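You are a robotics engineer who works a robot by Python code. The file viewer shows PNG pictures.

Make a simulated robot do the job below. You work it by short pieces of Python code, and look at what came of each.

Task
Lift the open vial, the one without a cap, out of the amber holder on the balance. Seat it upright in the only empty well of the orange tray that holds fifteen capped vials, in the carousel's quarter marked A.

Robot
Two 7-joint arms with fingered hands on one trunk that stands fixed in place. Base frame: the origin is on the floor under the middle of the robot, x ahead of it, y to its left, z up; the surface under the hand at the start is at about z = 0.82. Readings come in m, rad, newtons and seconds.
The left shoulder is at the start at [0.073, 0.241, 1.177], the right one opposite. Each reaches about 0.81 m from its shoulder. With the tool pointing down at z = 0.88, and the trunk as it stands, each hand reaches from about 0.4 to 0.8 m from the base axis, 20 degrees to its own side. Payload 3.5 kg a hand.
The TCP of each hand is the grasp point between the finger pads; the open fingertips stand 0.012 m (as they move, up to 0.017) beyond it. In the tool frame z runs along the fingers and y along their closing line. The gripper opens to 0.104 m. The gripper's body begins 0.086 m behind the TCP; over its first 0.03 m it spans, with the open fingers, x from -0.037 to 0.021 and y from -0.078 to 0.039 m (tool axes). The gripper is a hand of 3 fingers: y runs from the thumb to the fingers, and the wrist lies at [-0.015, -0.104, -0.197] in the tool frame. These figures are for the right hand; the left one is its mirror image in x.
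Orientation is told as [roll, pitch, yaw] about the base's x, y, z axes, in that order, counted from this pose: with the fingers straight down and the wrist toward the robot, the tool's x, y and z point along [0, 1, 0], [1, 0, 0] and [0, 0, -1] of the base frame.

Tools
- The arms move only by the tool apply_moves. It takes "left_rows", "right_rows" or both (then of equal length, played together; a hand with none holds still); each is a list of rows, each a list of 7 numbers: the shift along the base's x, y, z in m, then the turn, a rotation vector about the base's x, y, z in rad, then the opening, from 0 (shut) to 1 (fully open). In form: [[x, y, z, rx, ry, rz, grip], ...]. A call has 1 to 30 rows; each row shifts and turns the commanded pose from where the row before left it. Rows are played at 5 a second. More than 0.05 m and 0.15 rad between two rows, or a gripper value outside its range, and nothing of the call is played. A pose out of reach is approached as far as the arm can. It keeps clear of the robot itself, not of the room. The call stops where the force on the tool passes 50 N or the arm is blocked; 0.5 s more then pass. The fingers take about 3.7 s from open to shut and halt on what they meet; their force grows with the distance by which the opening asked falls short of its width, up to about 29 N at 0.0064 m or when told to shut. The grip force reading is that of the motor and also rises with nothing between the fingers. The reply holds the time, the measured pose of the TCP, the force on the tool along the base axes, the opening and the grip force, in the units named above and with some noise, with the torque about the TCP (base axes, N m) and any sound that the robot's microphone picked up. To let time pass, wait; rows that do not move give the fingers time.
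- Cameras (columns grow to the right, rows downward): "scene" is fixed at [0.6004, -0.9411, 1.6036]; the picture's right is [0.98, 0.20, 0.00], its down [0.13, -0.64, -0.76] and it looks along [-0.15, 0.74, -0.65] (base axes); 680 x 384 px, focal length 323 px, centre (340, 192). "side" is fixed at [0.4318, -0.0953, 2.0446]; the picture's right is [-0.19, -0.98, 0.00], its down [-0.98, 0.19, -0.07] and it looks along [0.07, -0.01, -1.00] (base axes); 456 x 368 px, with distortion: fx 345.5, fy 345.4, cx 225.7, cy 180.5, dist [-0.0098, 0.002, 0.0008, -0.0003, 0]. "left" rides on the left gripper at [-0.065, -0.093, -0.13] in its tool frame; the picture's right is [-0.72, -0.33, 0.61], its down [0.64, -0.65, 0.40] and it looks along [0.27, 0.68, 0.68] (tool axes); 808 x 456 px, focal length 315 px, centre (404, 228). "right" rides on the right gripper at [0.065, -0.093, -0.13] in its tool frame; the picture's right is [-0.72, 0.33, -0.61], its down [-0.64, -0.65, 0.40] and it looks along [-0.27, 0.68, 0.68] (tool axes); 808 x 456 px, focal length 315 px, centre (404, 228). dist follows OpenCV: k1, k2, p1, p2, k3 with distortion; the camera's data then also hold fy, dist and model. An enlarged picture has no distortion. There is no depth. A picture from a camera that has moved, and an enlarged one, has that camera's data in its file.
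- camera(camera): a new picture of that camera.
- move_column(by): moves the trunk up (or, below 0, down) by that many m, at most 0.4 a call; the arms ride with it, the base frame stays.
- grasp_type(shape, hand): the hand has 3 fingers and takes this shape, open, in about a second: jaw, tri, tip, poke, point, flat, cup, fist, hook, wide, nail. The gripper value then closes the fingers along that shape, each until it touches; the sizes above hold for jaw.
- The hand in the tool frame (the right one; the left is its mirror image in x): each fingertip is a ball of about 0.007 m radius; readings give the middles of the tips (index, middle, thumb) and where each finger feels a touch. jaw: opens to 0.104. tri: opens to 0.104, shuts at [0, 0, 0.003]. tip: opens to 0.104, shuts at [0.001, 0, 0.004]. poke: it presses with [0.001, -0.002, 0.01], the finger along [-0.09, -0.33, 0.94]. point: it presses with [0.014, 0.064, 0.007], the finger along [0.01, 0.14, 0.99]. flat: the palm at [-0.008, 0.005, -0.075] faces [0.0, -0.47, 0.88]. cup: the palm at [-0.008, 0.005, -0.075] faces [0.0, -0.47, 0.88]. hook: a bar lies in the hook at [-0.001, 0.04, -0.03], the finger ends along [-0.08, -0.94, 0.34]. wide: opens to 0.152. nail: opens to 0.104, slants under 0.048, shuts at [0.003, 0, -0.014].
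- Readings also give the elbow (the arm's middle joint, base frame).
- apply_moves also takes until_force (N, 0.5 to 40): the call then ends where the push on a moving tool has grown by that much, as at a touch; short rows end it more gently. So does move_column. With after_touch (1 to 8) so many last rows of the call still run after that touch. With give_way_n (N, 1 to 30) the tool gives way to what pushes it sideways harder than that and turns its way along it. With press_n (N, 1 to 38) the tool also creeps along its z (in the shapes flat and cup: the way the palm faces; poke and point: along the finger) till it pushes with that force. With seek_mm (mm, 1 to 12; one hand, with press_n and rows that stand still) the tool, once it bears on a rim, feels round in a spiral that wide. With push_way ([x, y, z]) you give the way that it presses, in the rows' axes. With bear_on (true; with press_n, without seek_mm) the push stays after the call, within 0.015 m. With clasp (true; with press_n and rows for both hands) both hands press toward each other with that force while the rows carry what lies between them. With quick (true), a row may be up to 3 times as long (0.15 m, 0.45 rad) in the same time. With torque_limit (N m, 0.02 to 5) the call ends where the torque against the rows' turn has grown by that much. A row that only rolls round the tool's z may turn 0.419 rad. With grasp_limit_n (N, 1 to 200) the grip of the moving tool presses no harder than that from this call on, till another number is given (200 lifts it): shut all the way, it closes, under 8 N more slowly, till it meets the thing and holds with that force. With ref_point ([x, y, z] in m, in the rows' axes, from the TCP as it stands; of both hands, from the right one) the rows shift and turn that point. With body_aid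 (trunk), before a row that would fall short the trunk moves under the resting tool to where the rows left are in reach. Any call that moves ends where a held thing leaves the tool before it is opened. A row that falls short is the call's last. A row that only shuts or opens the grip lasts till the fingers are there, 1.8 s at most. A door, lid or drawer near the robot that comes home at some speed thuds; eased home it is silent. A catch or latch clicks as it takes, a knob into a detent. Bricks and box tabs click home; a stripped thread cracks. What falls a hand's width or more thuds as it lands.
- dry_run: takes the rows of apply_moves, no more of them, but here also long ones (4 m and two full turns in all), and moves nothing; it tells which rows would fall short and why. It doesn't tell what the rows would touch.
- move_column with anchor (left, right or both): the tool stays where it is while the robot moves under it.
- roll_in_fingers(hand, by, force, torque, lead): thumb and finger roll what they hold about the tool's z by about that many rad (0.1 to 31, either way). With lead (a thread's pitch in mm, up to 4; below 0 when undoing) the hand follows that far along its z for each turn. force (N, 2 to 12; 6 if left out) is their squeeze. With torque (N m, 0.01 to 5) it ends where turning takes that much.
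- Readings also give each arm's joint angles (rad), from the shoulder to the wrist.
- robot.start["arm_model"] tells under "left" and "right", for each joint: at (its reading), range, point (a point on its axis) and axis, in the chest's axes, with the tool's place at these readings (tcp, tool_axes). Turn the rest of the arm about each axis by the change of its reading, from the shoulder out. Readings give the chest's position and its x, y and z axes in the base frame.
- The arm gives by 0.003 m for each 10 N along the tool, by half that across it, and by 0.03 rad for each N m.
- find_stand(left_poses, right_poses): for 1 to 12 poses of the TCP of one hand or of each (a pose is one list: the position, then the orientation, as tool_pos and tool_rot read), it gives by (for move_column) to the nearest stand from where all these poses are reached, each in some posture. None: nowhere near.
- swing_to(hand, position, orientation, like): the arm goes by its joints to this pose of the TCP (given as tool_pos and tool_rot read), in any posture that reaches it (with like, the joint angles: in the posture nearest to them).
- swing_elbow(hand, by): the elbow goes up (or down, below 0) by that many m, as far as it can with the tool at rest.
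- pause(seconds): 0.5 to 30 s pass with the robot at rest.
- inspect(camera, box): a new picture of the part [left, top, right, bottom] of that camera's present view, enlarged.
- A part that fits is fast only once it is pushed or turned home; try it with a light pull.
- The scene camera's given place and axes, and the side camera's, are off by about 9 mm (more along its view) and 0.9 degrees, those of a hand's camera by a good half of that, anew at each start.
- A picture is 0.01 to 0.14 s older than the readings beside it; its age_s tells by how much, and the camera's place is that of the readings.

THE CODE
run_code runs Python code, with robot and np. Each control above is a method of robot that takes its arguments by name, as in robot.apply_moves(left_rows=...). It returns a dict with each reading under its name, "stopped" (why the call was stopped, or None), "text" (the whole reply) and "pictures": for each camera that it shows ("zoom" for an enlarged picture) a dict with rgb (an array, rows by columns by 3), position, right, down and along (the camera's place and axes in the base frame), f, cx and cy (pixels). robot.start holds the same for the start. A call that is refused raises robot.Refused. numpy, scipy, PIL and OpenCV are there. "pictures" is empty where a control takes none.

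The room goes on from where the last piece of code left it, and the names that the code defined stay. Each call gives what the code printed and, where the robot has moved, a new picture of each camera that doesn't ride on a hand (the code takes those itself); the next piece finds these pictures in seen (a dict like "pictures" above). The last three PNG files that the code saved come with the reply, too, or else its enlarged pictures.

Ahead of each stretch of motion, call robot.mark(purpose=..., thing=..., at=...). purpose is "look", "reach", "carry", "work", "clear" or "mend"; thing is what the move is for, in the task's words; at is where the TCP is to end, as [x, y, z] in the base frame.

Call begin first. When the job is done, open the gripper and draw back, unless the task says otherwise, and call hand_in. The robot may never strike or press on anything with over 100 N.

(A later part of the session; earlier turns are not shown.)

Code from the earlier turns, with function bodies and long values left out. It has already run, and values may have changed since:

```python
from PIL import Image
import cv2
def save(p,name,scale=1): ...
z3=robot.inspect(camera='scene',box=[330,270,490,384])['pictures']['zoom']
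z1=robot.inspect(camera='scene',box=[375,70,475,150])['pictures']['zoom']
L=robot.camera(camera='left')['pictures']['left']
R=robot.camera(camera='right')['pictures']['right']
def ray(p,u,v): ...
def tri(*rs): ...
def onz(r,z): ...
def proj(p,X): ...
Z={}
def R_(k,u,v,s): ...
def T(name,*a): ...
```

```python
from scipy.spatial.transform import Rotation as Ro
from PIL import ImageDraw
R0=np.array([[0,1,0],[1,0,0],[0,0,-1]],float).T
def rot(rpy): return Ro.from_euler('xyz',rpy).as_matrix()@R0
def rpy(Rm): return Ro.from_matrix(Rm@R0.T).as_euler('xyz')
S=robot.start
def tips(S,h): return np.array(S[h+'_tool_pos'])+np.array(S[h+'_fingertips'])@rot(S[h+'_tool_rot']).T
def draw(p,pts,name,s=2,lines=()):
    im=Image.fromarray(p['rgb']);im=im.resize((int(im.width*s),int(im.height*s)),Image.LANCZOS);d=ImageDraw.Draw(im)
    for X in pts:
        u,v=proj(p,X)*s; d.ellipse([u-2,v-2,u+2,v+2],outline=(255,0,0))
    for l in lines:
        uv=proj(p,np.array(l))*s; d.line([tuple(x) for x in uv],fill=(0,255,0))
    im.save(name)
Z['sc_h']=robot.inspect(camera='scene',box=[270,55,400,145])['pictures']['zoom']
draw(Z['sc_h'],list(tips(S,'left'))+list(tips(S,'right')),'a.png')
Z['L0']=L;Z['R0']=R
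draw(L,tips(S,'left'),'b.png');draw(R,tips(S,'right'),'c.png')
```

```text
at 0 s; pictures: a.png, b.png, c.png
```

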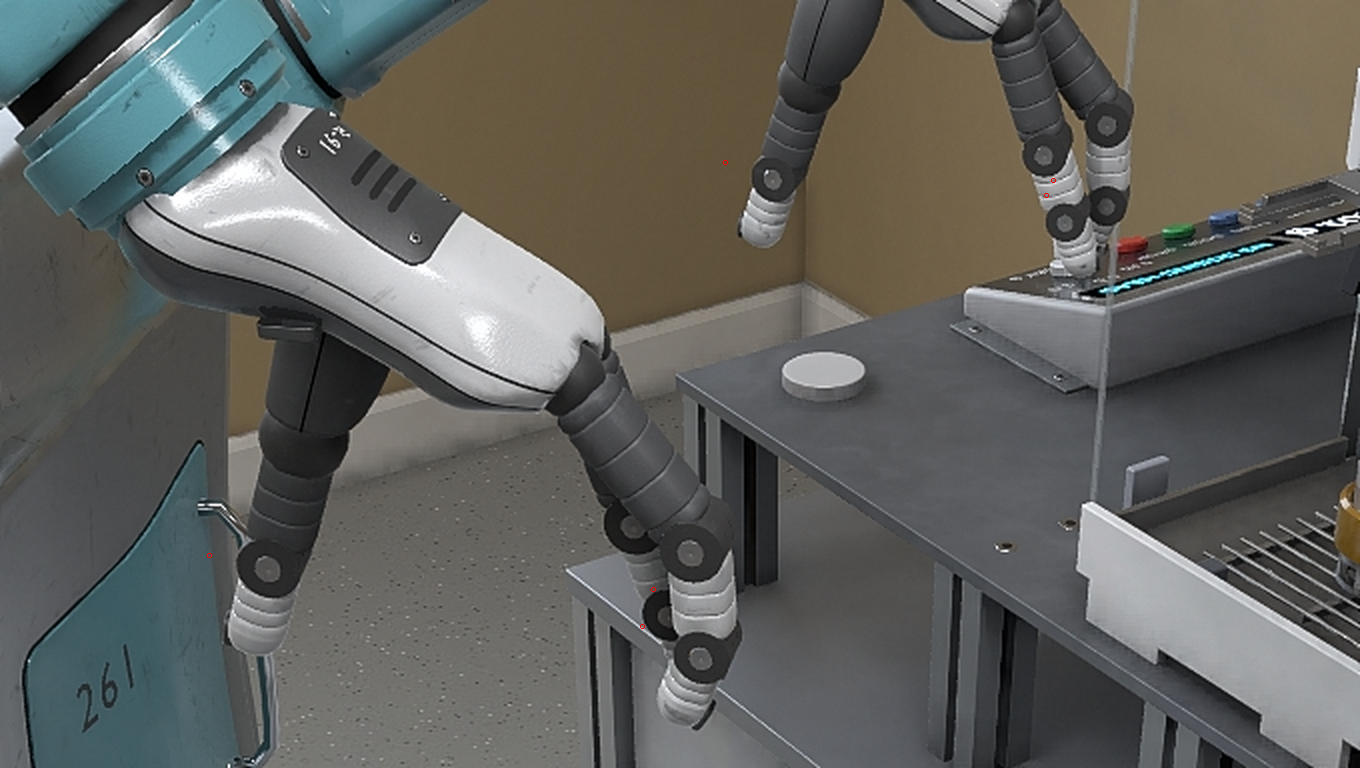

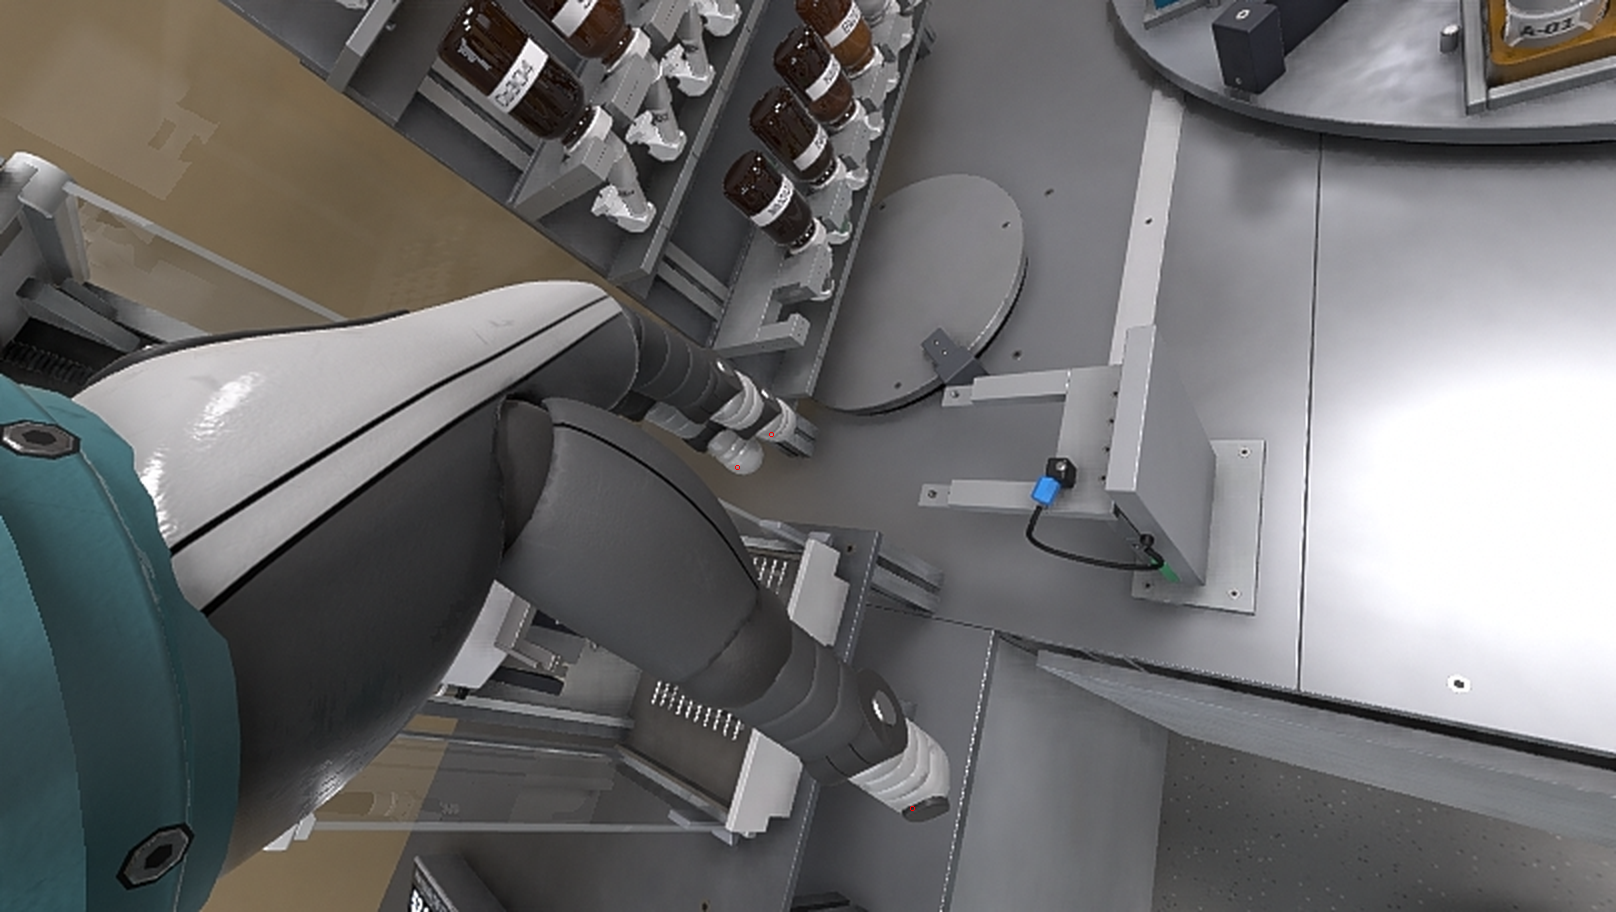

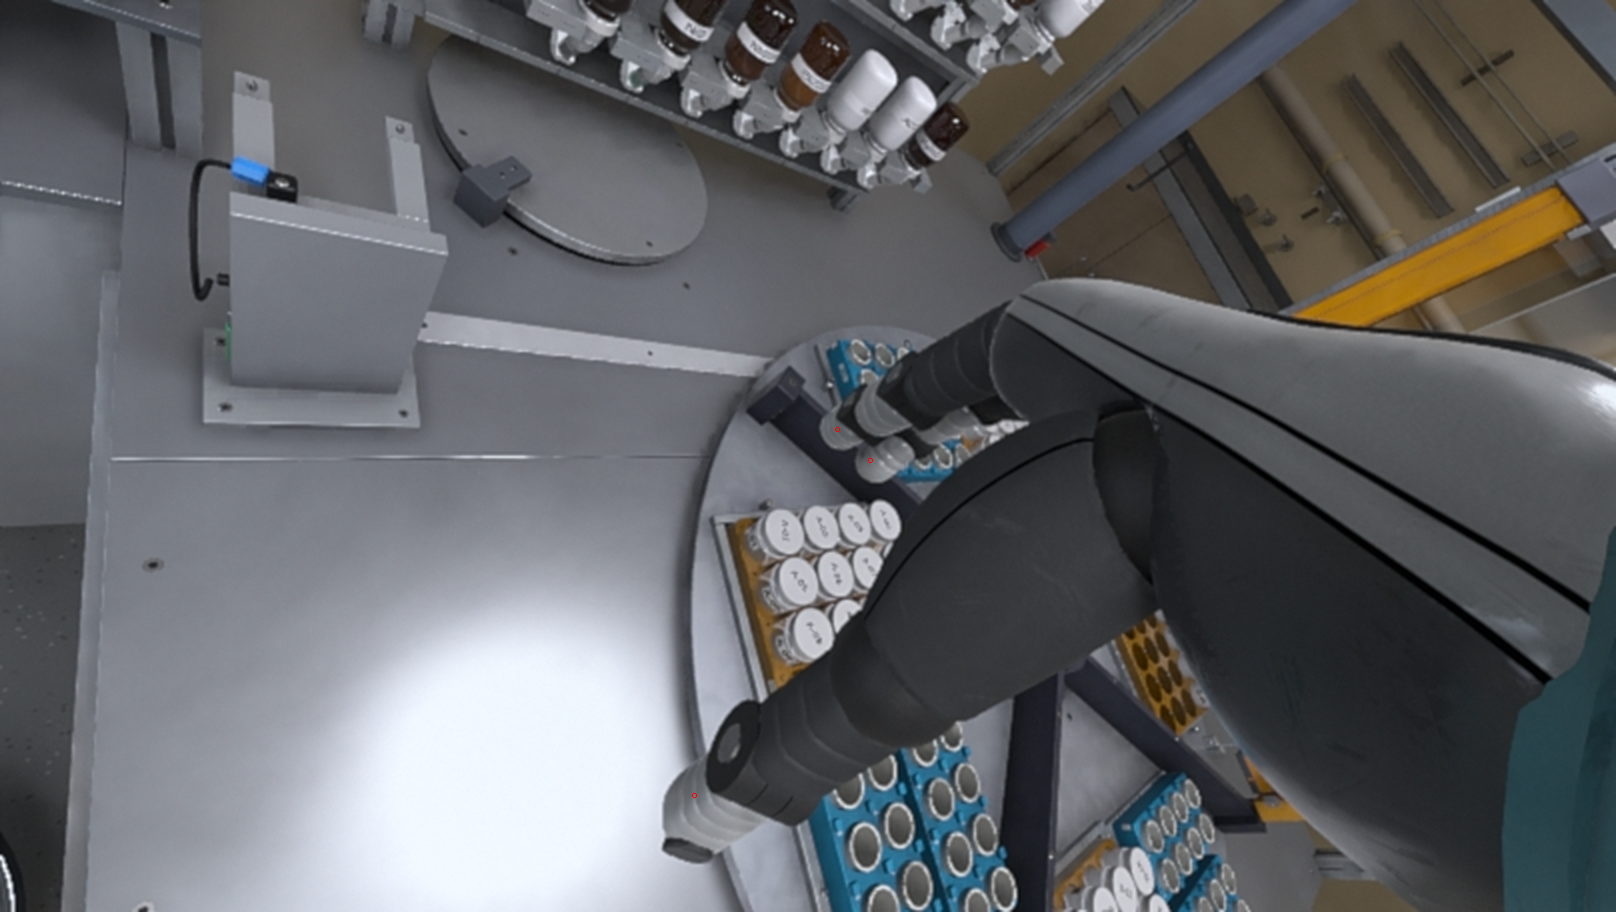

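```python
from scipy.optimize import least_squares
SC={'sc_bal':2,'si_bal':2,'si_wide':3,'sc_tray':1,'si_tray':2,'sc_w':2,'sc_top':2,'sc_st':2,'L_st':2,'R_st':2,'si_mid':3,'sc_h':2,'L0':2,'R0':2}
def camof(k): return {'sc':'scene','si':'side'}.get(k[:2]) or {'L':'left','R':'right'}[k[0]]
OBS={
'pinL':dict(sc_st=(611,172),L_st=(576,568),R_st=(396,101),si_mid=(402,648)),
'pinR':dict(sc_st=(752,266),L_st=(611,417),R_st=(630,170),si_mid=(491,517)),
'bsa':dict(sc_st=(258,536),L_st=(1036,720),R_st=(353,608),si_mid=(664,867)),
'bsb':dict(sc_st=(415,681),L_st=(1051,505),R_st=(634,618),si_mid=(767,714)),
'tc':dict(sc_st=(9,603),L_st=(1377,857),R_st=(241,857),si_mid=(786,1019)),
's1':dict(sc_st=(623,638),R_st=(668,481),si_mid=(658,596)),
's2':dict(L_st=(906,154),R_st=(1022,524),si_mid=(870,290)),
'td':dict(sc_st=(966,672),L_st=(706,356),R_st=(807,364),si_mid=(595,373)),
'te':dict(L_st=(755,110),R_st=(1079,417),si_mid=(789,88)),
'd1':dict(sc_st=(1093,464),L_st=(524,403),R_st=(728,177),si_mid=(387,306)),
'd2':dict(L_st=(689,158),R_st=(1021,352),si_mid=(695,124)),
'scR':dict(sc_st=(671,118),L_st=(454,653),si_mid=(239,638)),
'scL1':dict(sc_bal=(183,470),si_wide=(520,909)),
'scL2':dict(sc_bal=(252,446),si_wide=(461,869),L0=(704,906)),
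'arm':dict(sc_tray=(599,29),R_st=(1246,569),si_tray=(34,43),L0=(1243,14)),
'c01':dict(sc_tray=(361,75),si_tray=(268,386),R_st=(1233,805)),
'c04':dict(sc_tray=(527,252),si_tray=(453,108),R_st=(1392,787)),
'c09':dict(sc_tray=(250,147),si_tray=(463,509),R0=(812,632)),
'c14':dict(sc_tray=(238,249),si_tray=(620,478)),
'c15':dict(sc_tray=(291,321),si_tray=(680,385)),
'fbR':dict(sc_bal=(680,88),si_bal=(241,240)),
'fbL':dict(sc_bal=(583,44),si_bal=(103,438)),
'ftR':dict(sc_bal=(525,128),si_bal=(503,448)),
'ftL':dict(sc_bal=(452,92),si_bal=(393,603)),
'rim':dict(sc_bal=(645,316),si_bal=(390,318)),
'hold':dict(sc_bal=(627,422),si_bal=(452,342)),
'post1':dict(sc_st=(323,174),L_st=(885,565),R_st=(362,303),si_mid=(626,821)),
'post2':dict(sc_st=(491,304),L_st=(915,312),R_st=(703,368),si_mid=(738,652)),
}
tl,tr=tips(S,'left'),tips(S,'right')
KN=[(tl[2],'sc_h',(762,228)),(tl[0],'sc_h',(1076,258)),(tr[2],'sc_h',(256,628)),(tr[1],'sc_h',(685,700)),
(tl[2],'L0',(917,786)),(tl[0],'L0',(778,421)),(tl[1],'L0',(743,454)),(tr[2],'R0',(697,822)),(tr[0],'R0',(840,430)),(tr[1],'R0',(876,462))]
CAMS=['scene','side','left','right']
COR={c:np.zeros(6) for c in CAMS}
def fix(p,c,cor=None):
    x=(cor or COR)[c];M=np.array([p['right'],p['down'],p['along']]).T
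    M2=M@Ro.from_rotvec(x[3:]).as_matrix()
    q=dict(p);q['position']=np.array(p['position'])+M@x[:3];q['right'],q['down'],q['along']=M2.T
    return q
def F(k): return fix(Z[k],camof(k))
LEVEL=[['tc','td','te'],['bsa','bsb'],['pinL','pinR'],['s1','s2'],['d1','d2'],['scR','scL1','scL2'],['c01','c04','c09','c14','c15'],['fbR','fbL'],['post1','post2']]
def BA(verbose=True):
    global COR,PT
    names=list(OBS)
    X0=[tri(*[ray(F(k),u/SC[k],v/SC[k]) for k,(u,v) in OBS[n].items()])[0] for n in names]
    def res(x,lab=None):
        cor={c:x[6*i:6*i+6] for i,c in enumerate(CAMS)};P=dict(zip(names,x[24:].reshape(-1,3)))
        cams={k:fix(Z[k],camof(k),cor) for k in SC};r=[]
        for c in CAMS:
            s=1 if c in('scene','side') else .6
            r+=list(cor[c][:3]/(np.array([.006,.006,.01])*s))+list(cor[c][3:]/(.012*s))
        for n in names:
            for k,uv in OBS[n].items():
                q=cams[k];e=(proj(q,P[n])-np.array(uv)/SC[k])/q['f']
                sg=0.0006 if k[0]=='s' else 0.0015
                r+=list(e/sg)
                if lab is not None: lab.append((n,k,np.round(e/sg,1)))
        for X,k,uv in KN:
            q=cams[k];e=(proj(q,X)-np.array(uv)/SC[k])/q['f']*((X-q['position'])@q['along'])/0.0015
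            r+=list(e)
            if lab is not None: lab.append(('tip',k,np.round(e,1)))
        for g in LEVEL:
            zz=np.array([P[n][2] for n in g]);r+=list((zz-zz.mean())/0.0007)
        return np.array(r)
    o=least_squares(res,np.r_[np.concatenate([COR[c] for c in CAMS]),np.ravel(X0)],loss='soft_l1',x_scale=0.01)
    COR={c:o.x[6*i:6*i+6] for i,c in enumerate(CAMS)};PT=dict(zip(names,o.x[24:].reshape(-1,3)))
    lab=[];res(o.x,lab)
    sd=np.sqrt(np.diag(np.linalg.inv(o.jac.T@o.jac)))[24:].reshape(-1,3)
    if verbose:
        print(COR,o.cost)
        for n,s in zip(names,sd): print(n,PT[n],s)
        print([l for l in lab if np.abs(l[2]).max()>1.8])
BA()
```

```text
{'scene': array([-0.0001, -0.0123, -0.0114,  0.0057, -0.0134,  0.0024]), 'side': array([-0.0008, -0.0011, -0.0036,  0.0034, -0.0082, -0.0002]), 'left': array([-0.0008,  0.0043, -0.0045,  0.0025, -0.003 ,  0.0055]), 'right': array([-0.0019,  0.0006,  0.0045,  0.0083,  0.0037,  0.001 ])} 24.285538833021473
pinL [0.642  0.0462 0.9724] [0.0016 0.0017 0.0022]
pinR [ 0.7029 -0.0139  0.9724] [0.0018 0.0016 0.0022]
bsa [ 0.5083 -0.0667  0.8333] [0.0014 0.0015 0.0027]
bsb [ 0.587  -0.1449  0.8333] [0.0016 0.0015 0.0027]
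tc [ 0.4052 -0.1214  0.8228] [0.0013 0.0014 0.0027]
s1 [ 0.6723 -0.0943  0.8264] [0.0019 0.0017 0.0029]
s2 [ 0.8345 -0.2583  0.8261] [0.0028 0.0019 0.003 ]
td [ 0.8173 -0.082   0.8228] [0.0025 0.0019 0.0028]
te [ 0.9719 -0.2342  0.8228] [0.0034 0.0022 0.0029]
d1 [0.8726 0.0339 0.8526] [0.0027 0.0022 0.003 ]
d2 [ 0.9477 -0.1707  0.8527] [0.0032 0.0021 0.0031]
scR [0.6693 0.1366 0.9466] [0.0019 0.0022 0.0027]
scL1 [0.4671 0.3468 0.947 ] [0.0018 0.0031 0.0029]
scL2 [0.4961 0.3766 0.9471] [0.0018 0.0032 0.0029]
arm [ 0.8551 -0.3976  0.9246] [0.0028 0.002  0.0024]
c01 [ 0.6827 -0.47    0.9198] [0.0022 0.002  0.0023]
c04 [ 0.7905 -0.5783  0.9202] [0.0028 0.0024 0.0024]
c09 [ 0.6104 -0.5424  0.92  ] [0.002  0.0022 0.0023]
c14 [ 0.6104 -0.614   0.9203] [0.0022 0.0025 0.0024]
c15 [ 0.647  -0.6505  0.9197] [0.0024 0.0026 0.0025]
fbR [0.6551 0.2508 1.1736] [0.0018 0.0025 0.002 ]
fbL [0.6181 0.2866 1.1741] [0.0018 0.0026 0.002 ]
ftR [0.6    0.2032 1.1725] [0.0016 0.0022 0.0018]
ftL [0.5715 0.2314 1.1732] [0.0015 0.0024 0.0019]
rim [0.6544 0.2562 1.0793] [0.002  0.0026 0.0023]
hold [0.6557 0.2591 1.0322] [0.0019 0.0027 0.0025]
post1 [ 0.5239 -0.0561  1.0232] [0.0011 0.0011 0.0017]
post2 [ 0.598  -0.1289  1.0226] [0.0013 0.0011 0.0017]
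[('rim', 'sc_bal', array([-2.3,  0.1]))]
at 0 s; pictures: none, as the robot has not moved
```

```python
A=np.array([1,1,0])/2**.5;B=np.array([-1,1,0])/2**.5;UP=np.array([0,0,1.])
def r_(k,u,v): return ray(F(k),u/SC[k],v/SC[k])
V0=np.array([0.655,0.2577,0])
def loc(X): d=X-V0;return np.array([d@A,d@B,d[2]])
def T(name,**o):
    X,e=tri(*[r_(k,*uv) for k,uv in o.items()]);print(name,X,'loc',loc(X),np.round(e,4));return X
for n in ['fbR','fbL','ftR','ftL','rim','hold','post1','post2','pinL','pinR']: print(n,loc(PT[n]))
T('front L',sc_bal=(272,423),si_wide=(578,815))
T('front R',sc_bal=(615,627),si_wide=(803,503))
T('grid',sc_bal=(405,478),si_bal=(517,702))
T('nozzle tip',sc_bal=(686,308),si_bal=(398,243))
T('nozzle arm',sc_bal=(697,222),si_bal=(340,222))
T('railL',sc_top=(318,402),si_wide=(335,818))
T('railR',sc_top=(680,543),si_wide=(625,395))
T('roofR',sc_top=(720,50),si_wide=(470,335))
T('well',sc_tray=(189,212),si_tray=(528,586))
def diam(k,a,b,z): 
    p,q=onz(r_(k,*a),z),onz(r_(k,*b),z);return np.linalg.norm(p-q),(p+q)/2
print('rim',diam('sc_bal',(590,316),(701,320),1.079))
print('body',diam('sc_bal',(580,350),(699,357),1.064))
print('holder',diam('sc_bal',(557,420),(698,426),1.032))
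print('well',diam('si_tray',(476,586),(581,586),.884))
print('cap',diam('si_tray',(410,509),(516,509),.92))
Z['sc_v']=robot.inspect(camera='scene',box=[392,82,452,134])['pictures']['zoom'];SC['sc_v']=2
save(Z['sc_v'],'a.png',2)
Z['sc_well']=robot.inspect(camera='scene',box=[330,300,430,364])['pictures']['zoom'];SC['sc_well']=2
save(Z['sc_well'],'b.png',2)
Z['L_bal']=robot.inspect(camera='left',box=[180,240,460,440])['pictures']['zoom'];SC['L_bal']=2
save(Z['L_bal'],'c.png',2)
```

```text
fbR [-0.0048 -0.0049  1.1736]
fbL [-0.0057  0.0465  1.1741]
ftR [-0.0774  0.0003  1.1725]
ftL [-0.0776  0.0405  1.1732]
rim [-0.0014 -0.0006  1.0793]
hold [0.0015 0.0005 1.0322]
post1 [-0.3146 -0.1291  1.0232]
post2 [-0.3137 -0.233   1.0226]
pinL [-0.1587 -0.1404  0.9724]
pinR [-0.1582 -0.2259  0.9724]
front L [0.5098 0.2842 1.0056] loc [-0.0839  0.1214  1.0056] [0.0002 0.0002]
front R [0.6561 0.1344 1.0082] loc [-0.0864 -0.088   1.0082] [0.0019 0.0019]
grid [0.5691 0.2717 0.992 ] loc [-0.0509  0.0707  0.992 ] [0.0001 0.0001]
nozzle tip [0.67   0.2487 1.0875] loc [ 0.0043 -0.017   1.0875] [0.0008 0.0008]
nozzle arm [0.6686 0.2483 1.1228] loc [ 0.003  -0.0163  1.1228] [0.0008 0.0008]
railL [0.5083 0.2875 1.2657] loc [-0.0826  0.1248  1.2657] [0.0002 0.0002]
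railR [0.6581 0.1426 1.2646] loc [-0.0792 -0.0836  1.2646] [0.0003 0.0003]
roofR [0.6429 0.141  1.426 ] loc [-0.0911 -0.074   1.426 ] [0.0012 0.0012]
well [ 0.5751 -0.5785  0.884 ] loc [-0.6478 -0.5348  0.884 ] [0.0004 0.0004]
rim (np.float64(0.04344478107274855), array([0.6563, 0.2559, 1.079 ]))
body (np.float64(0.046808905367224485), array([0.6562, 0.2556, 1.064 ]))
holder (np.float64(0.05664655929833011), array([0.6561, 0.2589, 1.032 ]))
well (np.float64(0.04808650478428398), array([ 0.5754, -0.5787,  0.884 ]))
cap (np.float64(0.04717234544792915), array([ 0.6105, -0.5427,  0.92  ]))
at 0 s; pictures: a.png, b.png, c.png
```

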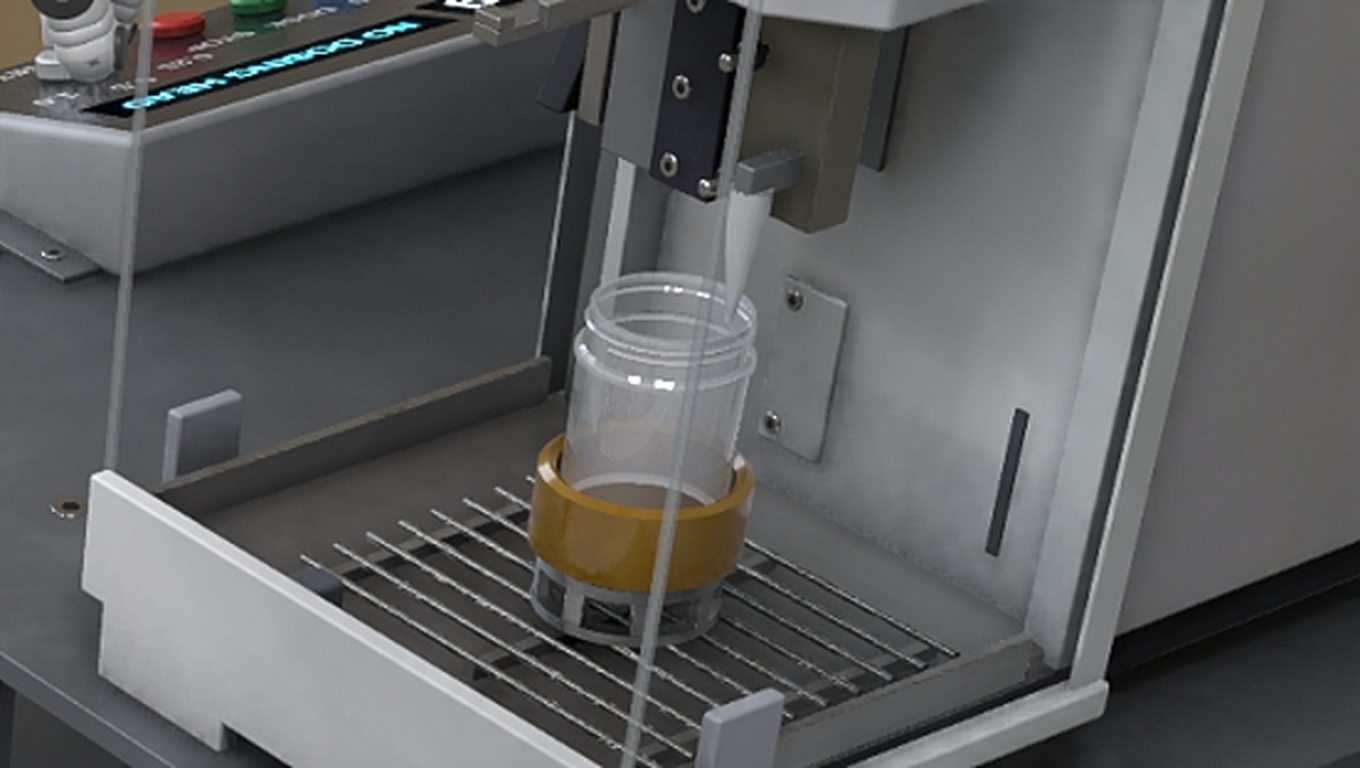

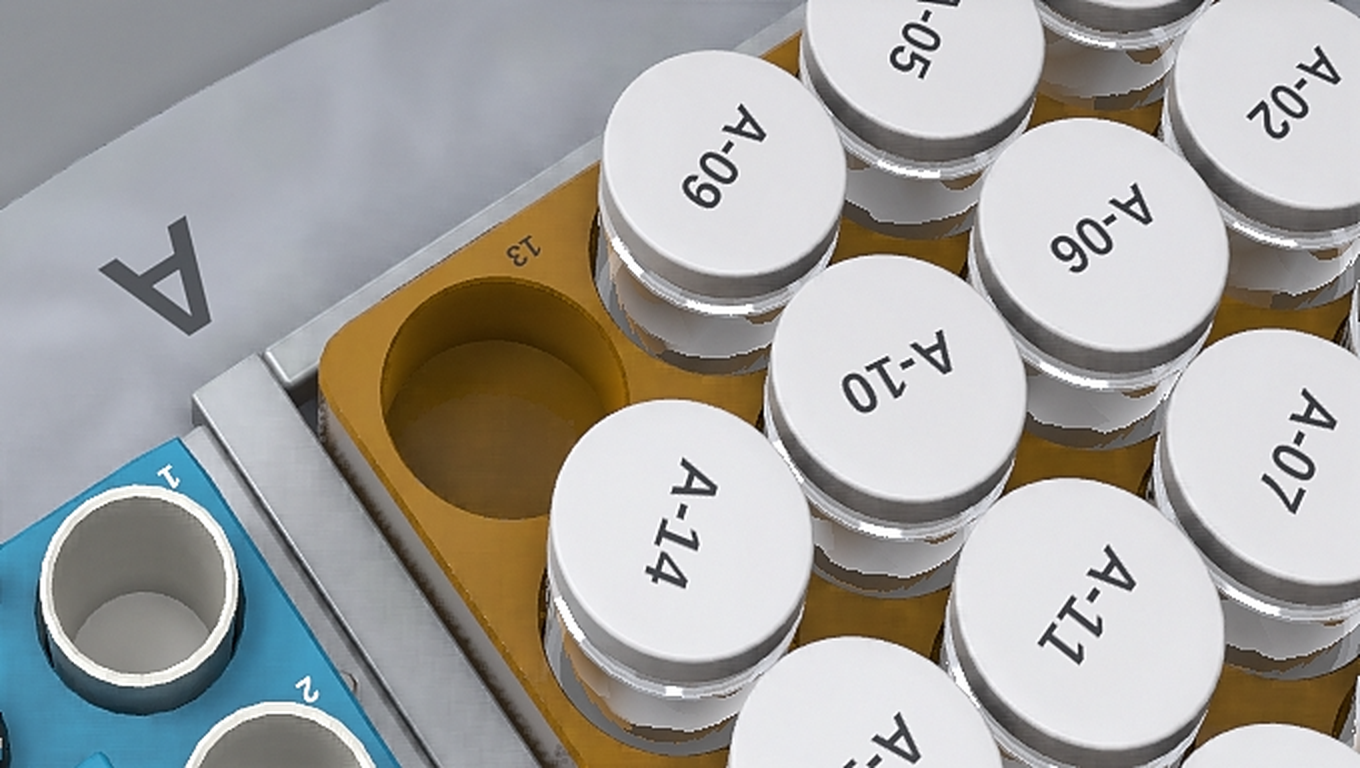

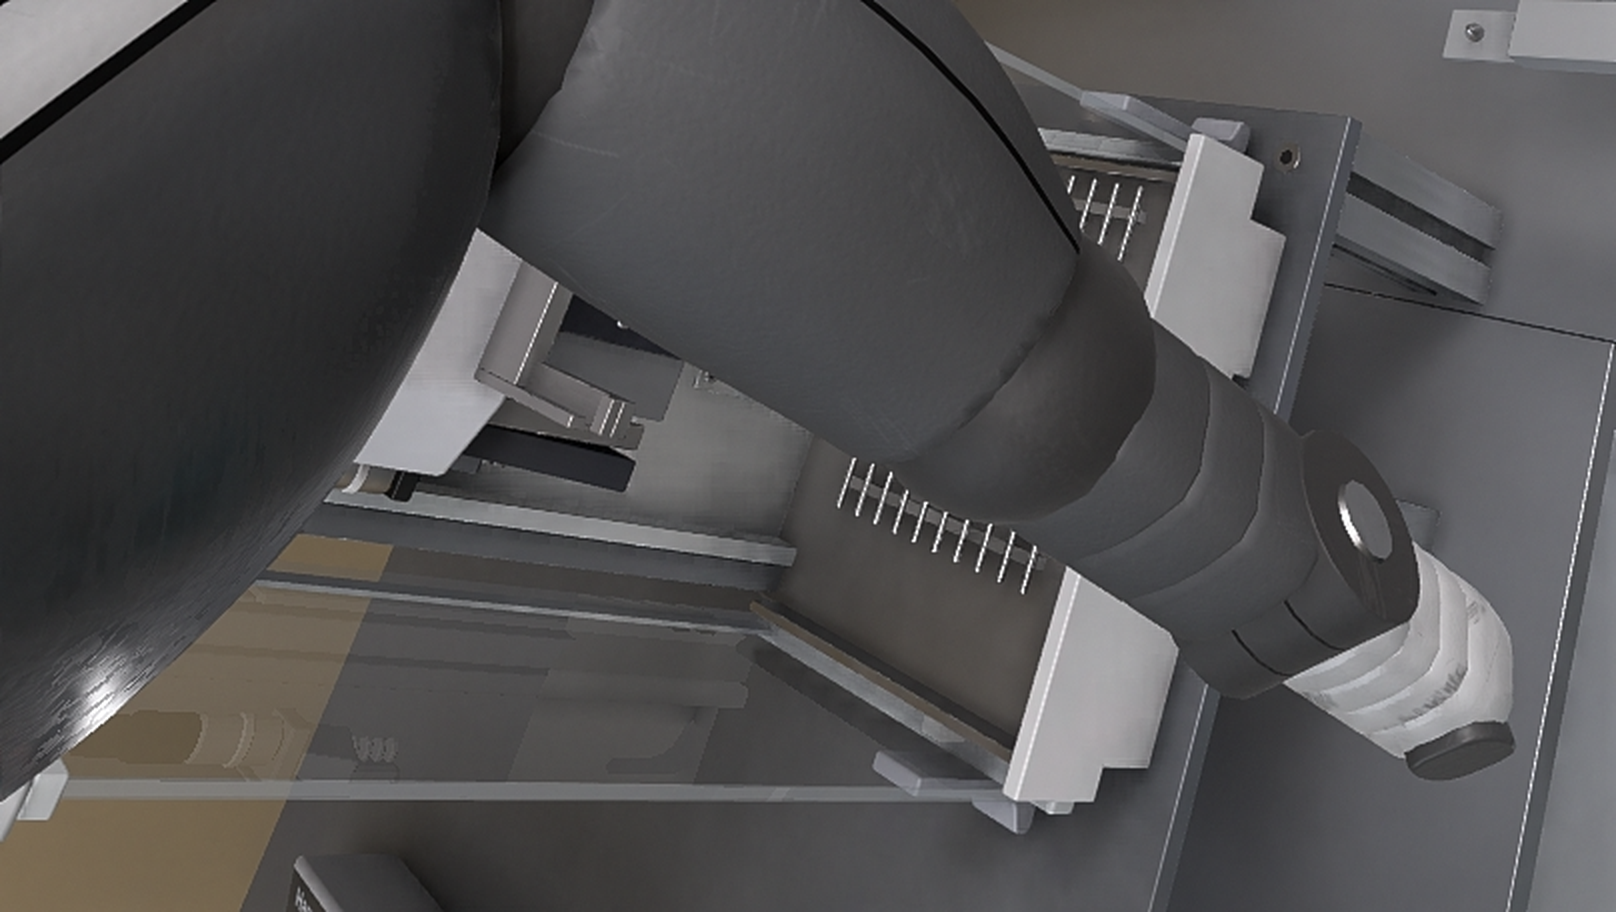

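```python
def shot(k,cam,box=None,s=2,n=1):
    ps=[(robot.inspect(camera=cam,box=box)['pictures']['zoom'] if box else robot.camera(camera=cam)['pictures'][cam]) for i in range(n)]
    p=dict(ps[0]);p['rgb']=np.mean([q['rgb'] for q in ps],0).round().astype(np.uint8)
    for a in ('position','right','down','along'): p[a]=np.mean([q[a] for q in ps],0)
    Z[k]=p;SC[k]=s;return p
def circ(c,r,n=None):
    t=np.linspace(0,2*np.pi,73);n=UP if n is None else np.array(n)/np.linalg.norm(n)
    e1=np.cross([0,1,0],n);e1/=np.linalg.norm(e1);e2=np.cross(n,e1)
    return np.array(c)+r*(np.outer(np.cos(t),e1)+np.outer(np.sin(t),e2))
def crop(k,k2,box,s):
    p=dict(Z[k]);l,t,r,b=box;p['rgb']=np.ascontiguousarray(p['rgb'][t:b,l:r]);p['cx']=p['cx']-l;p['cy']=p['cy']-t;Z[k2]=p;SC[k2]=s;return p
shot('sc_v2','scene',[398,86,444,128],n=4)
shot('si_v2','side',[76,138,118,172],n=4)
crop('sc_v2','sc_v3',(190,0,480,384),3)
save(Z['sc_v3'],'a.png',3);SC['si_v2']=3;save(Z['si_v2'],'b.png',3)
```

```text
at 0 s; pictures: a.png, b.png
```

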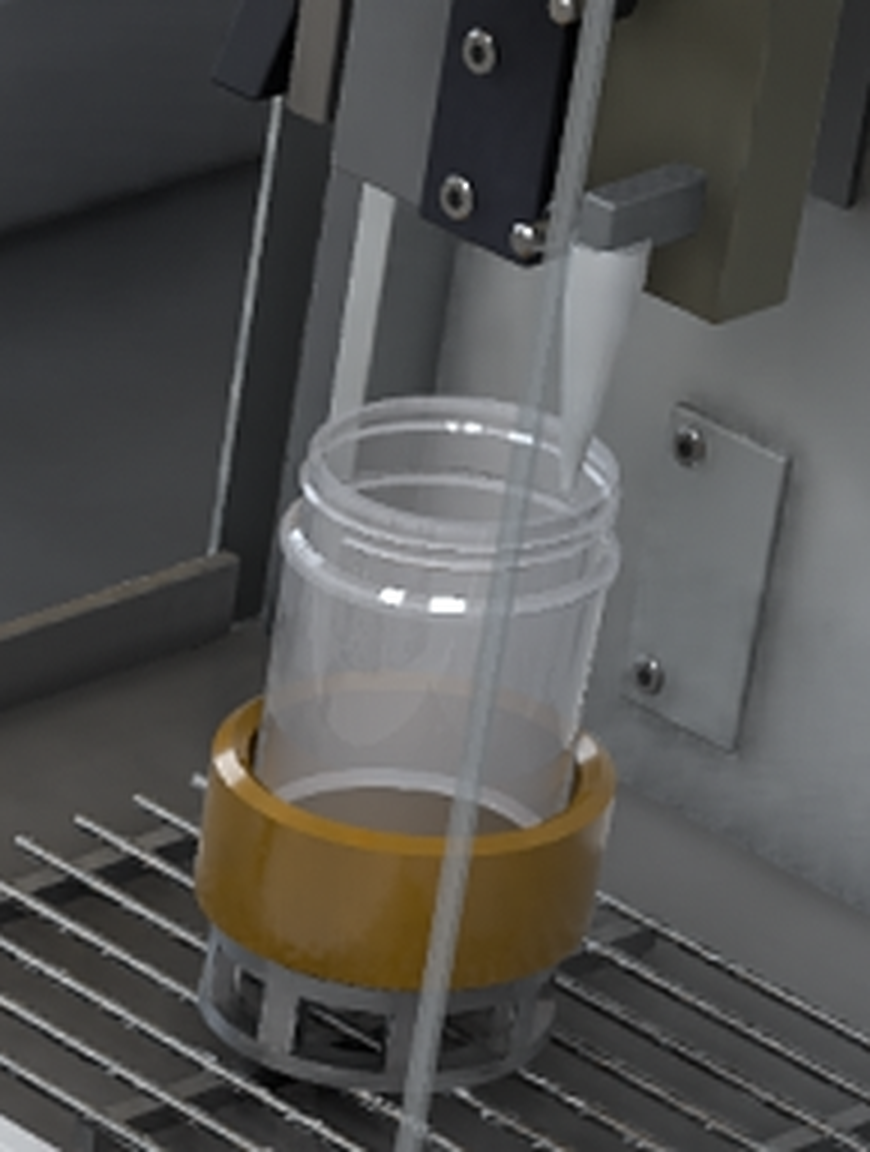

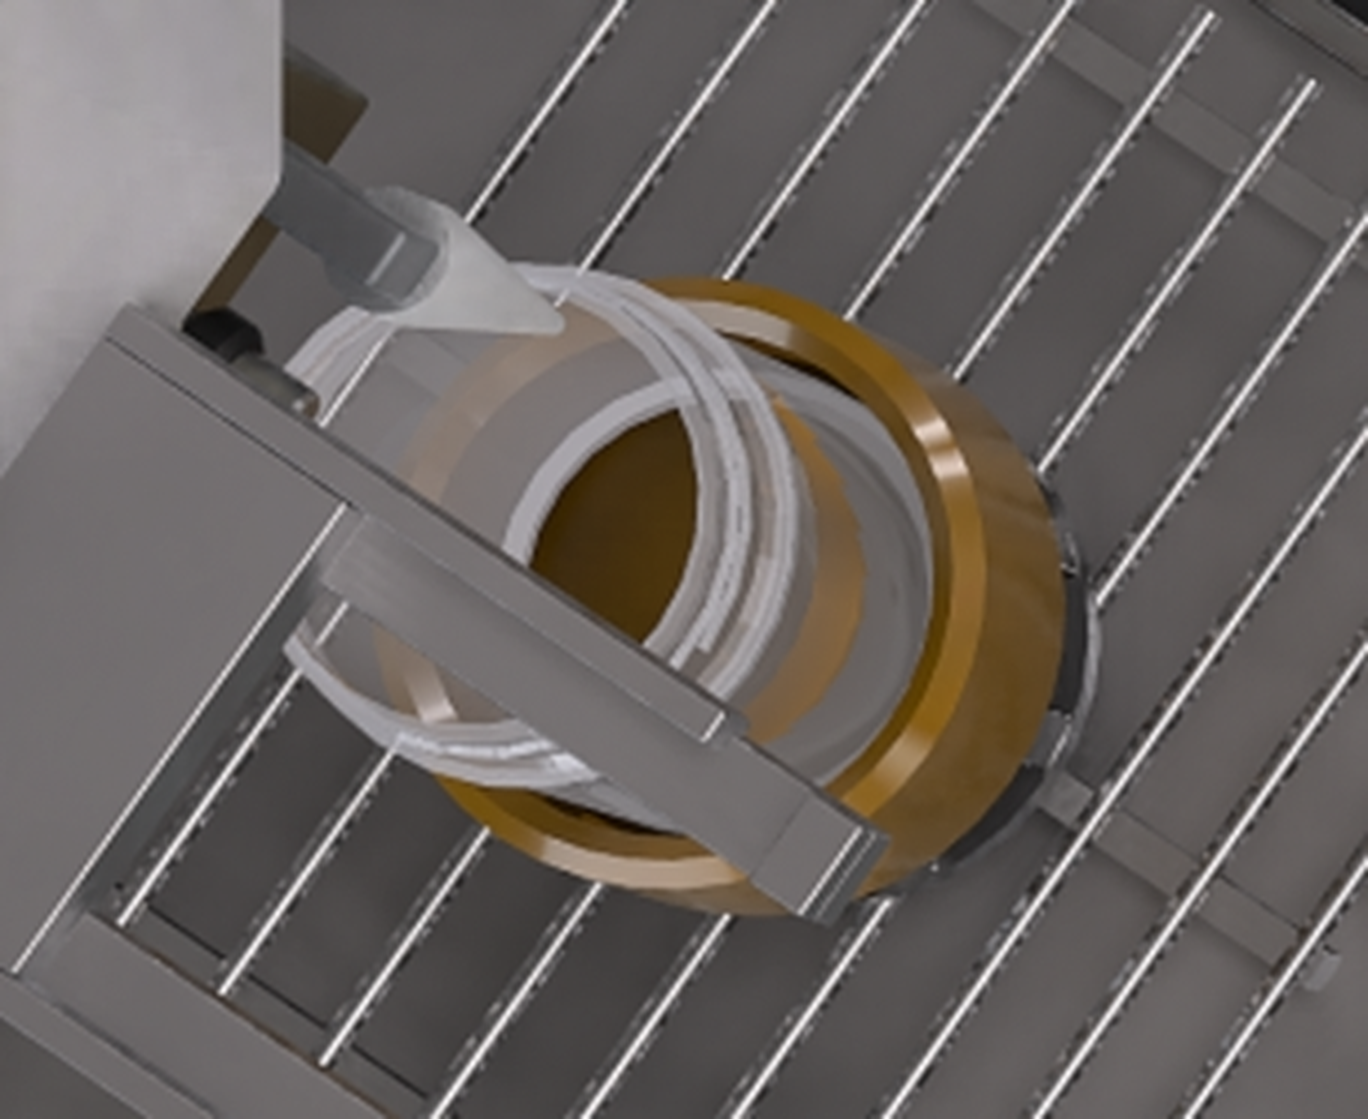

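```python
def fitc(obs,x0,fixed={}):
    free=[i for i in range(4) if i not in fixed]
    def full(y):
        x=np.array(x0,float);x[free]=y
        for i,v in fixed.items(): x[i]=v
        return x
    rs=[r_(k,*uv) for k,l in obs.items() for uv in l]
    def res(y):
        x=full(y);out=[]
        for r in rs:
            p=onz(r,x[2]);d=p[:2]-x[:2];n=np.linalg.norm(d);t=np.array([-d[1],d[0],0])/n
            m=np.cross(t,r[1]);m/=np.linalg.norm(m)
            out.append((n-x[3])*abs(m[:2]@d/n))
        return out
    o=least_squares(res,np.array(x0)[free]);return full(o.x),np.round(np.std(o.fun),5)
tip=T('tip',sc_v3=(567,492),si_v2=(562,326))
rim=fitc(dict(sc_v3=[(465,396),(309,450),(618,478),(380,402),(560,413)],si_v2=[(722,500),(450,748),(300,650),(690,380),(600,296),(300,365)]),[.655,.257,1.08,.021]);print('rim outer',rim)
rimi=fitc(dict(sc_v3=[(465,521),(327,456),(600,475),(380,503),(540,518)],si_v2=[(697,500),(470,722),(312,630),(670,395),(600,322),(645,640)]),[.655,.257,1.08,.021]);print('rim inner',rimi)
ho=fitc(dict(sc_v3=[(211,748),(615,778),(420,858),(300,838),(540,843),(240,706),(595,735)],si_v2=[(984,590),(690,888),(700,298),(920,400),(915,775),(510,836),(377,630)]),[.655,.257,1.03,.028]);print('holder',ho)
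hb=fitc(dict(sc_v3=[(400,989),(290,970),(520,978),(215,922),(580,940)],si_v2=[(1065,610),(1030,470),(1010,780),(760,914),(940,866)]),[.655,.257,1.01,.028]);print('holder bottom',hb)
vb=fitc(dict(sc_v3=[(410,787),(300,806),(520,826),(350,791)],si_v2=[(535,560),(580,468),(680,408),(620,434)]),[.655,.257,1.01,.021],{0:rim[0][0],1:rim[0][1]});print('vial floor inner',vb)
vb=fitc(dict(sc_v3=[(410,768),(280,792),(545,818),(350,771)],si_v2=[(505,540),(560,440),(670,380)]),[.655,.257,1.01,.021],{0:rim[0][0],1:rim[0][1]});print('vial floor outer',vb)
sh=fitc(dict(sc_v3=[(281,535),(619,560),(450,616),(350,600),(550,605)],si_v2=[(800,520),(780,420),(760,650)]),[.655,.257,1.06,.023]);print('shoulder',sh)
# well
w=fitc(dict(sc_well=[(505,277),(381,395),(628,395),(505,519),(420,310),(590,310),(415,480)],si_tray=[(476,586),(581,586),(528,637),(528,534)]),[.575,-.578,.884,.024]);print('well',w)
wf=fitc(dict(sc_well=[(500,340),(420,368),(590,385)],si_tray=[(556,598),(540,563),(505,549)]),[.575,-.578,.86,.024],{0:w[0][0],1:w[0][1]});print('well floor',wf)
print('tube1',fitc(dict(sc_well=[(140,485),(40,590),(240,585),(140,686)],si_tray=[(668,678),(749,678),(708,638),(708,718)]),[.52,-.65,.9,.02]))
print('tube2',fitc(dict(sc_tray=[(126,299),(96,329),(157,329),(126,359)],si_tray=[(723,594),(803,594),(763,555),(763,634)]),[.55,-.68,.9,.02]))
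T('frame corner',sc_well=(194,396),si_tray=(526,702))
```

```text
tip [0.6708 0.2514 1.079 ] loc [ 0.0067 -0.0156  1.079 ] [0.0001 0.0001]
rim outer (array([0.6565, 0.2608, 1.0783, 0.021 ]), np.float64(0.00035))
rim inner (array([0.6567, 0.2611, 1.0776, 0.0188]), np.float64(0.00017))
holder (array([0.6563, 0.2616, 1.0314, 0.028 ]), np.float64(0.00051))
holder bottom (array([0.6565, 0.2613, 1.0108, 0.0281]), np.float64(0.00029))
vial floor inner (array([0.6565, 0.2608, 1.0181, 0.0199]), np.float64(0.00039))
vial floor outer (array([0.6565, 0.2608, 1.0201, 0.0222]), np.float64(0.00042))
shoulder (array([0.6566, 0.2613, 1.0657, 0.0233]), np.float64(0.00032))
well (array([ 0.5755, -0.5787,  0.8842,  0.024 ]), np.float64(0.0003))
well floor (array([ 0.5755, -0.5787,  0.8613,  0.0222]), np.float64(0.00067))
tube1 (array([ 0.5165, -0.6384,  0.9082,  0.018 ]), np.float64(0.00018))
tube2 (array([ 0.5487, -0.6709,  0.908 ,  0.0181]), np.float64(0.00049))
frame corner [ 0.5192 -0.5775  0.8583] loc [-0.6866 -0.4945  0.8583] [0.006 0.006]
at 0 s; pictures: none, as the robot has not moved
```

```python
V0=np.array([0.6565,0.261,0])
def vline(**o):
    rs=[]
    for k,uv in o.items():
        oo,d=r_(k,*uv);rs.append((oo[:2],d[:2]))
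    t=np.linalg.solve(np.array([rs[0][1],-rs[1][1]]).T,rs[1][0]-rs[0][0]);X=np.r_[rs[0][0]+t[0]*rs[0][1],0];return X,loc(X)
print('glassR',vline(sc_bal=(640,490),si_bal=(720,105)))
print('glassL',vline(sc_bal=(288,350),si_wide=(460,809)))
for n in ['fbR','fbL','ftR','ftL','post1','post2','pinL']: print(n,loc(PT[n]))
Rr=rot(S['right_tool_rot']);Pr=np.array(S['right_tool_pos'])
def toolpt(k,uv,x):
    o,d=r_(k,*uv);o=Rr.T@(o-Pr);d=Rr.T@d;return o+d*(x-o[0])/d[0]
for n,uv,x in [('m dip',(700,657),-.021),('m pip',(690,553),-.025),('m mcp',(585,385),-.02),('i pip',(633,525),0.0),('i dip',(665,612),-.002),('t ip',(268,568),-.009),('t mcp',(303,440),0),('t base',(330,340),0),('knuckle',(600,310),-.02),('flange top',(290,70),-.015),('flange bot',(85,225),-.015),('back',(460,212),-.01)]:
    print(n,toolpt('sc_h',uv,x))
def ori(az,pit,roll=0):
    az,pit=np.radians([az,pit]);z=np.array([np.cos(az)*np.cos(pit),np.sin(az)*np.cos(pit),-np.sin(pit)]);y=np.array([np.sin(az),-np.cos(az),0]);x=np.cross(y,z)
    return np.array([x,y,z]).T@Ro.from_rotvec([0,0,np.radians(roll)]).as_matrix()
for az in (50,55,60,65,70,75):
  for pit in (15,25):
    r=robot.find_stand(right_poses=[[0.6565,0.261,1.06,*rpy(ori(az,pit))]])
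    print(az,pit,r['text'][:200].replace('\n',' | '))
print(robot.find_stand(right_poses=[[0.5755,-0.5787,0.905,*rpy(ori(0,25))]])['text'])
```

```text
glassR (array([0.659 , 0.1392, 0.    ]), array([-0.0843, -0.0879,  0.    ]))
glassL (array([0.5137, 0.2924, 0.    ]), array([-0.0788,  0.1232,  0.    ]))
fbR [-0.0082 -0.0062  1.1736]
fbL [-0.0091  0.0452  1.1741]
ftR [-0.0808 -0.001   1.1725]
ftL [-0.081   0.0392  1.1732]
post1 [-0.318  -0.1304  1.0232]
post2 [-0.3171 -0.2343  1.0226]
pinL [-0.1621 -0.1416  0.9724]
m dip [-0.021   0.0665 -0.0151]
m pip [-0.025   0.0654 -0.0454]
m mcp [-0.02    0.04   -0.0833]
i pip [ 0.      0.0453 -0.0382]
i dip [-0.002   0.0533 -0.0159]
t ip [-0.009  -0.049  -0.0217]
t mcp [ 0.     -0.039  -0.0533]
t base [ 0.     -0.029  -0.0802]
knuckle [-0.02    0.0443 -0.1018]
flange top [-0.015  -0.026  -0.1496]
flange bot [-0.015  -0.0811 -0.1107]
back [-0.01    0.0095 -0.1182]
50 15 by: None
50 25 by: None
55 15 by: None
55 25 by: None
60 15 by: -0.1
60 25 by: None
65 15 by: -0.1
65 25 by: None
70 15 by: -0.1
70 25 by: None
75 15 by: -0.1
75 25 by: None
by: 0.0
at 0 s; pictures: scene, side
```

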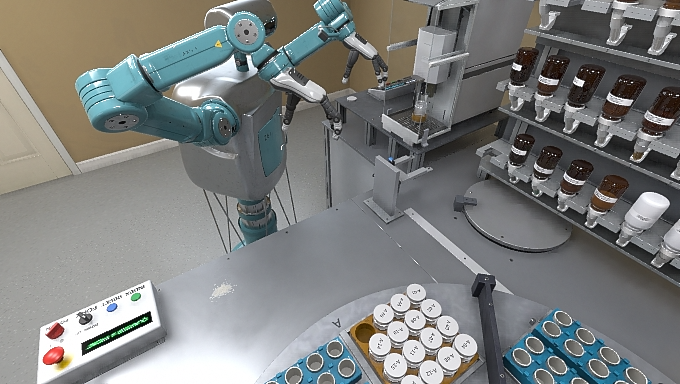

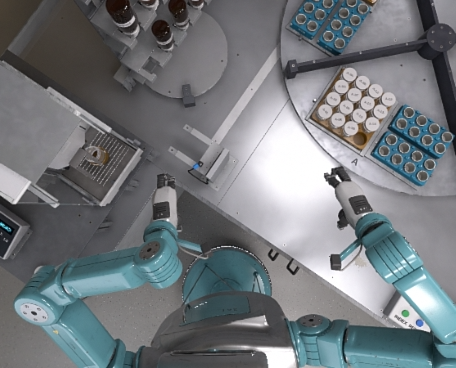

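```python
import time
t=time.time()
for pit in (0,5,10,15,18,20,22):
    out=[]
    for az in (45,50,55,60,65,70,75):
        r=robot.find_stand(right_poses=[[0.6565,0.261,1.06,*rpy(ori(az,pit))],[0.6565,0.261,1.08,*rpy(ori(az,pit))]])
        out.append(r.get('by'))
    print(pit,out,time.time()-t)
def row(p0,Ra,p1,Rb,g): return [*(np.array(p1)-p0),*Ro.from_matrix(Rb@Ra.T).as_rotvec(),g]
G=np.array([0.6565,0.261,1.06]);Rg=ori(62,15)
pre=G-0.15*A
r=robot.dry_run(right_rows=[row(Pr,Rr,pre,Rg,1),row(pre,Rg,G,Rg,1)]);print(r)
```

```text
0 [None, None, -0.1, -0.1, -0.1, -0.1, -0.1] 0.8323409557342529
5 [None, None, -0.1, -0.1, -0.1, -0.1, -0.1] 1.6647748947143555
10 [None, None, None, None, -0.1, -0.1, -0.1] 2.5714025497436523
15 [None, None, None, None, None, None, None] 3.417771100997925
18 [None, None, None, None, None, None, None] 4.23114275932312
20 [None, None, None, None, None, None, None] 5.0464928150177
22 [None, None, None, None, None, None, None] 5.86565375328064
{'stopped': None, 'text': 'right hand would fall short: row 1, 2 (row 1: joint 1, 2 at its end (1 is at the shoulder); short by 0.155 m and 0.384 rad; another posture of the arm reaches the last pose; with body_aid the robot looks for a place from which the rows are in reach)\nright fingertips at the last pose, as now bent (base frame): [[0.71, 0.237, 1.065], [0.709, 0.233, 1.048], [0.605, 0.289, 1.06]]', 'right hand would fall short': 'row 1, 2 (row 1: joint 1, 2 at its end (1 is at the shoulder); short by 0.155 m and 0.384 rad; another posture of the arm reaches the last pose; with body_aid the robot looks for a place from which the rows are in reach)', 'right fingertips at the last pose, as now bent (base frame)': [[0.71, 0.237, 1.065], [0.709, 0.233, 1.048], [0.605, 0.289, 1.06]], 'pictures': {}}
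at 0 s; pictures: scene, side
```

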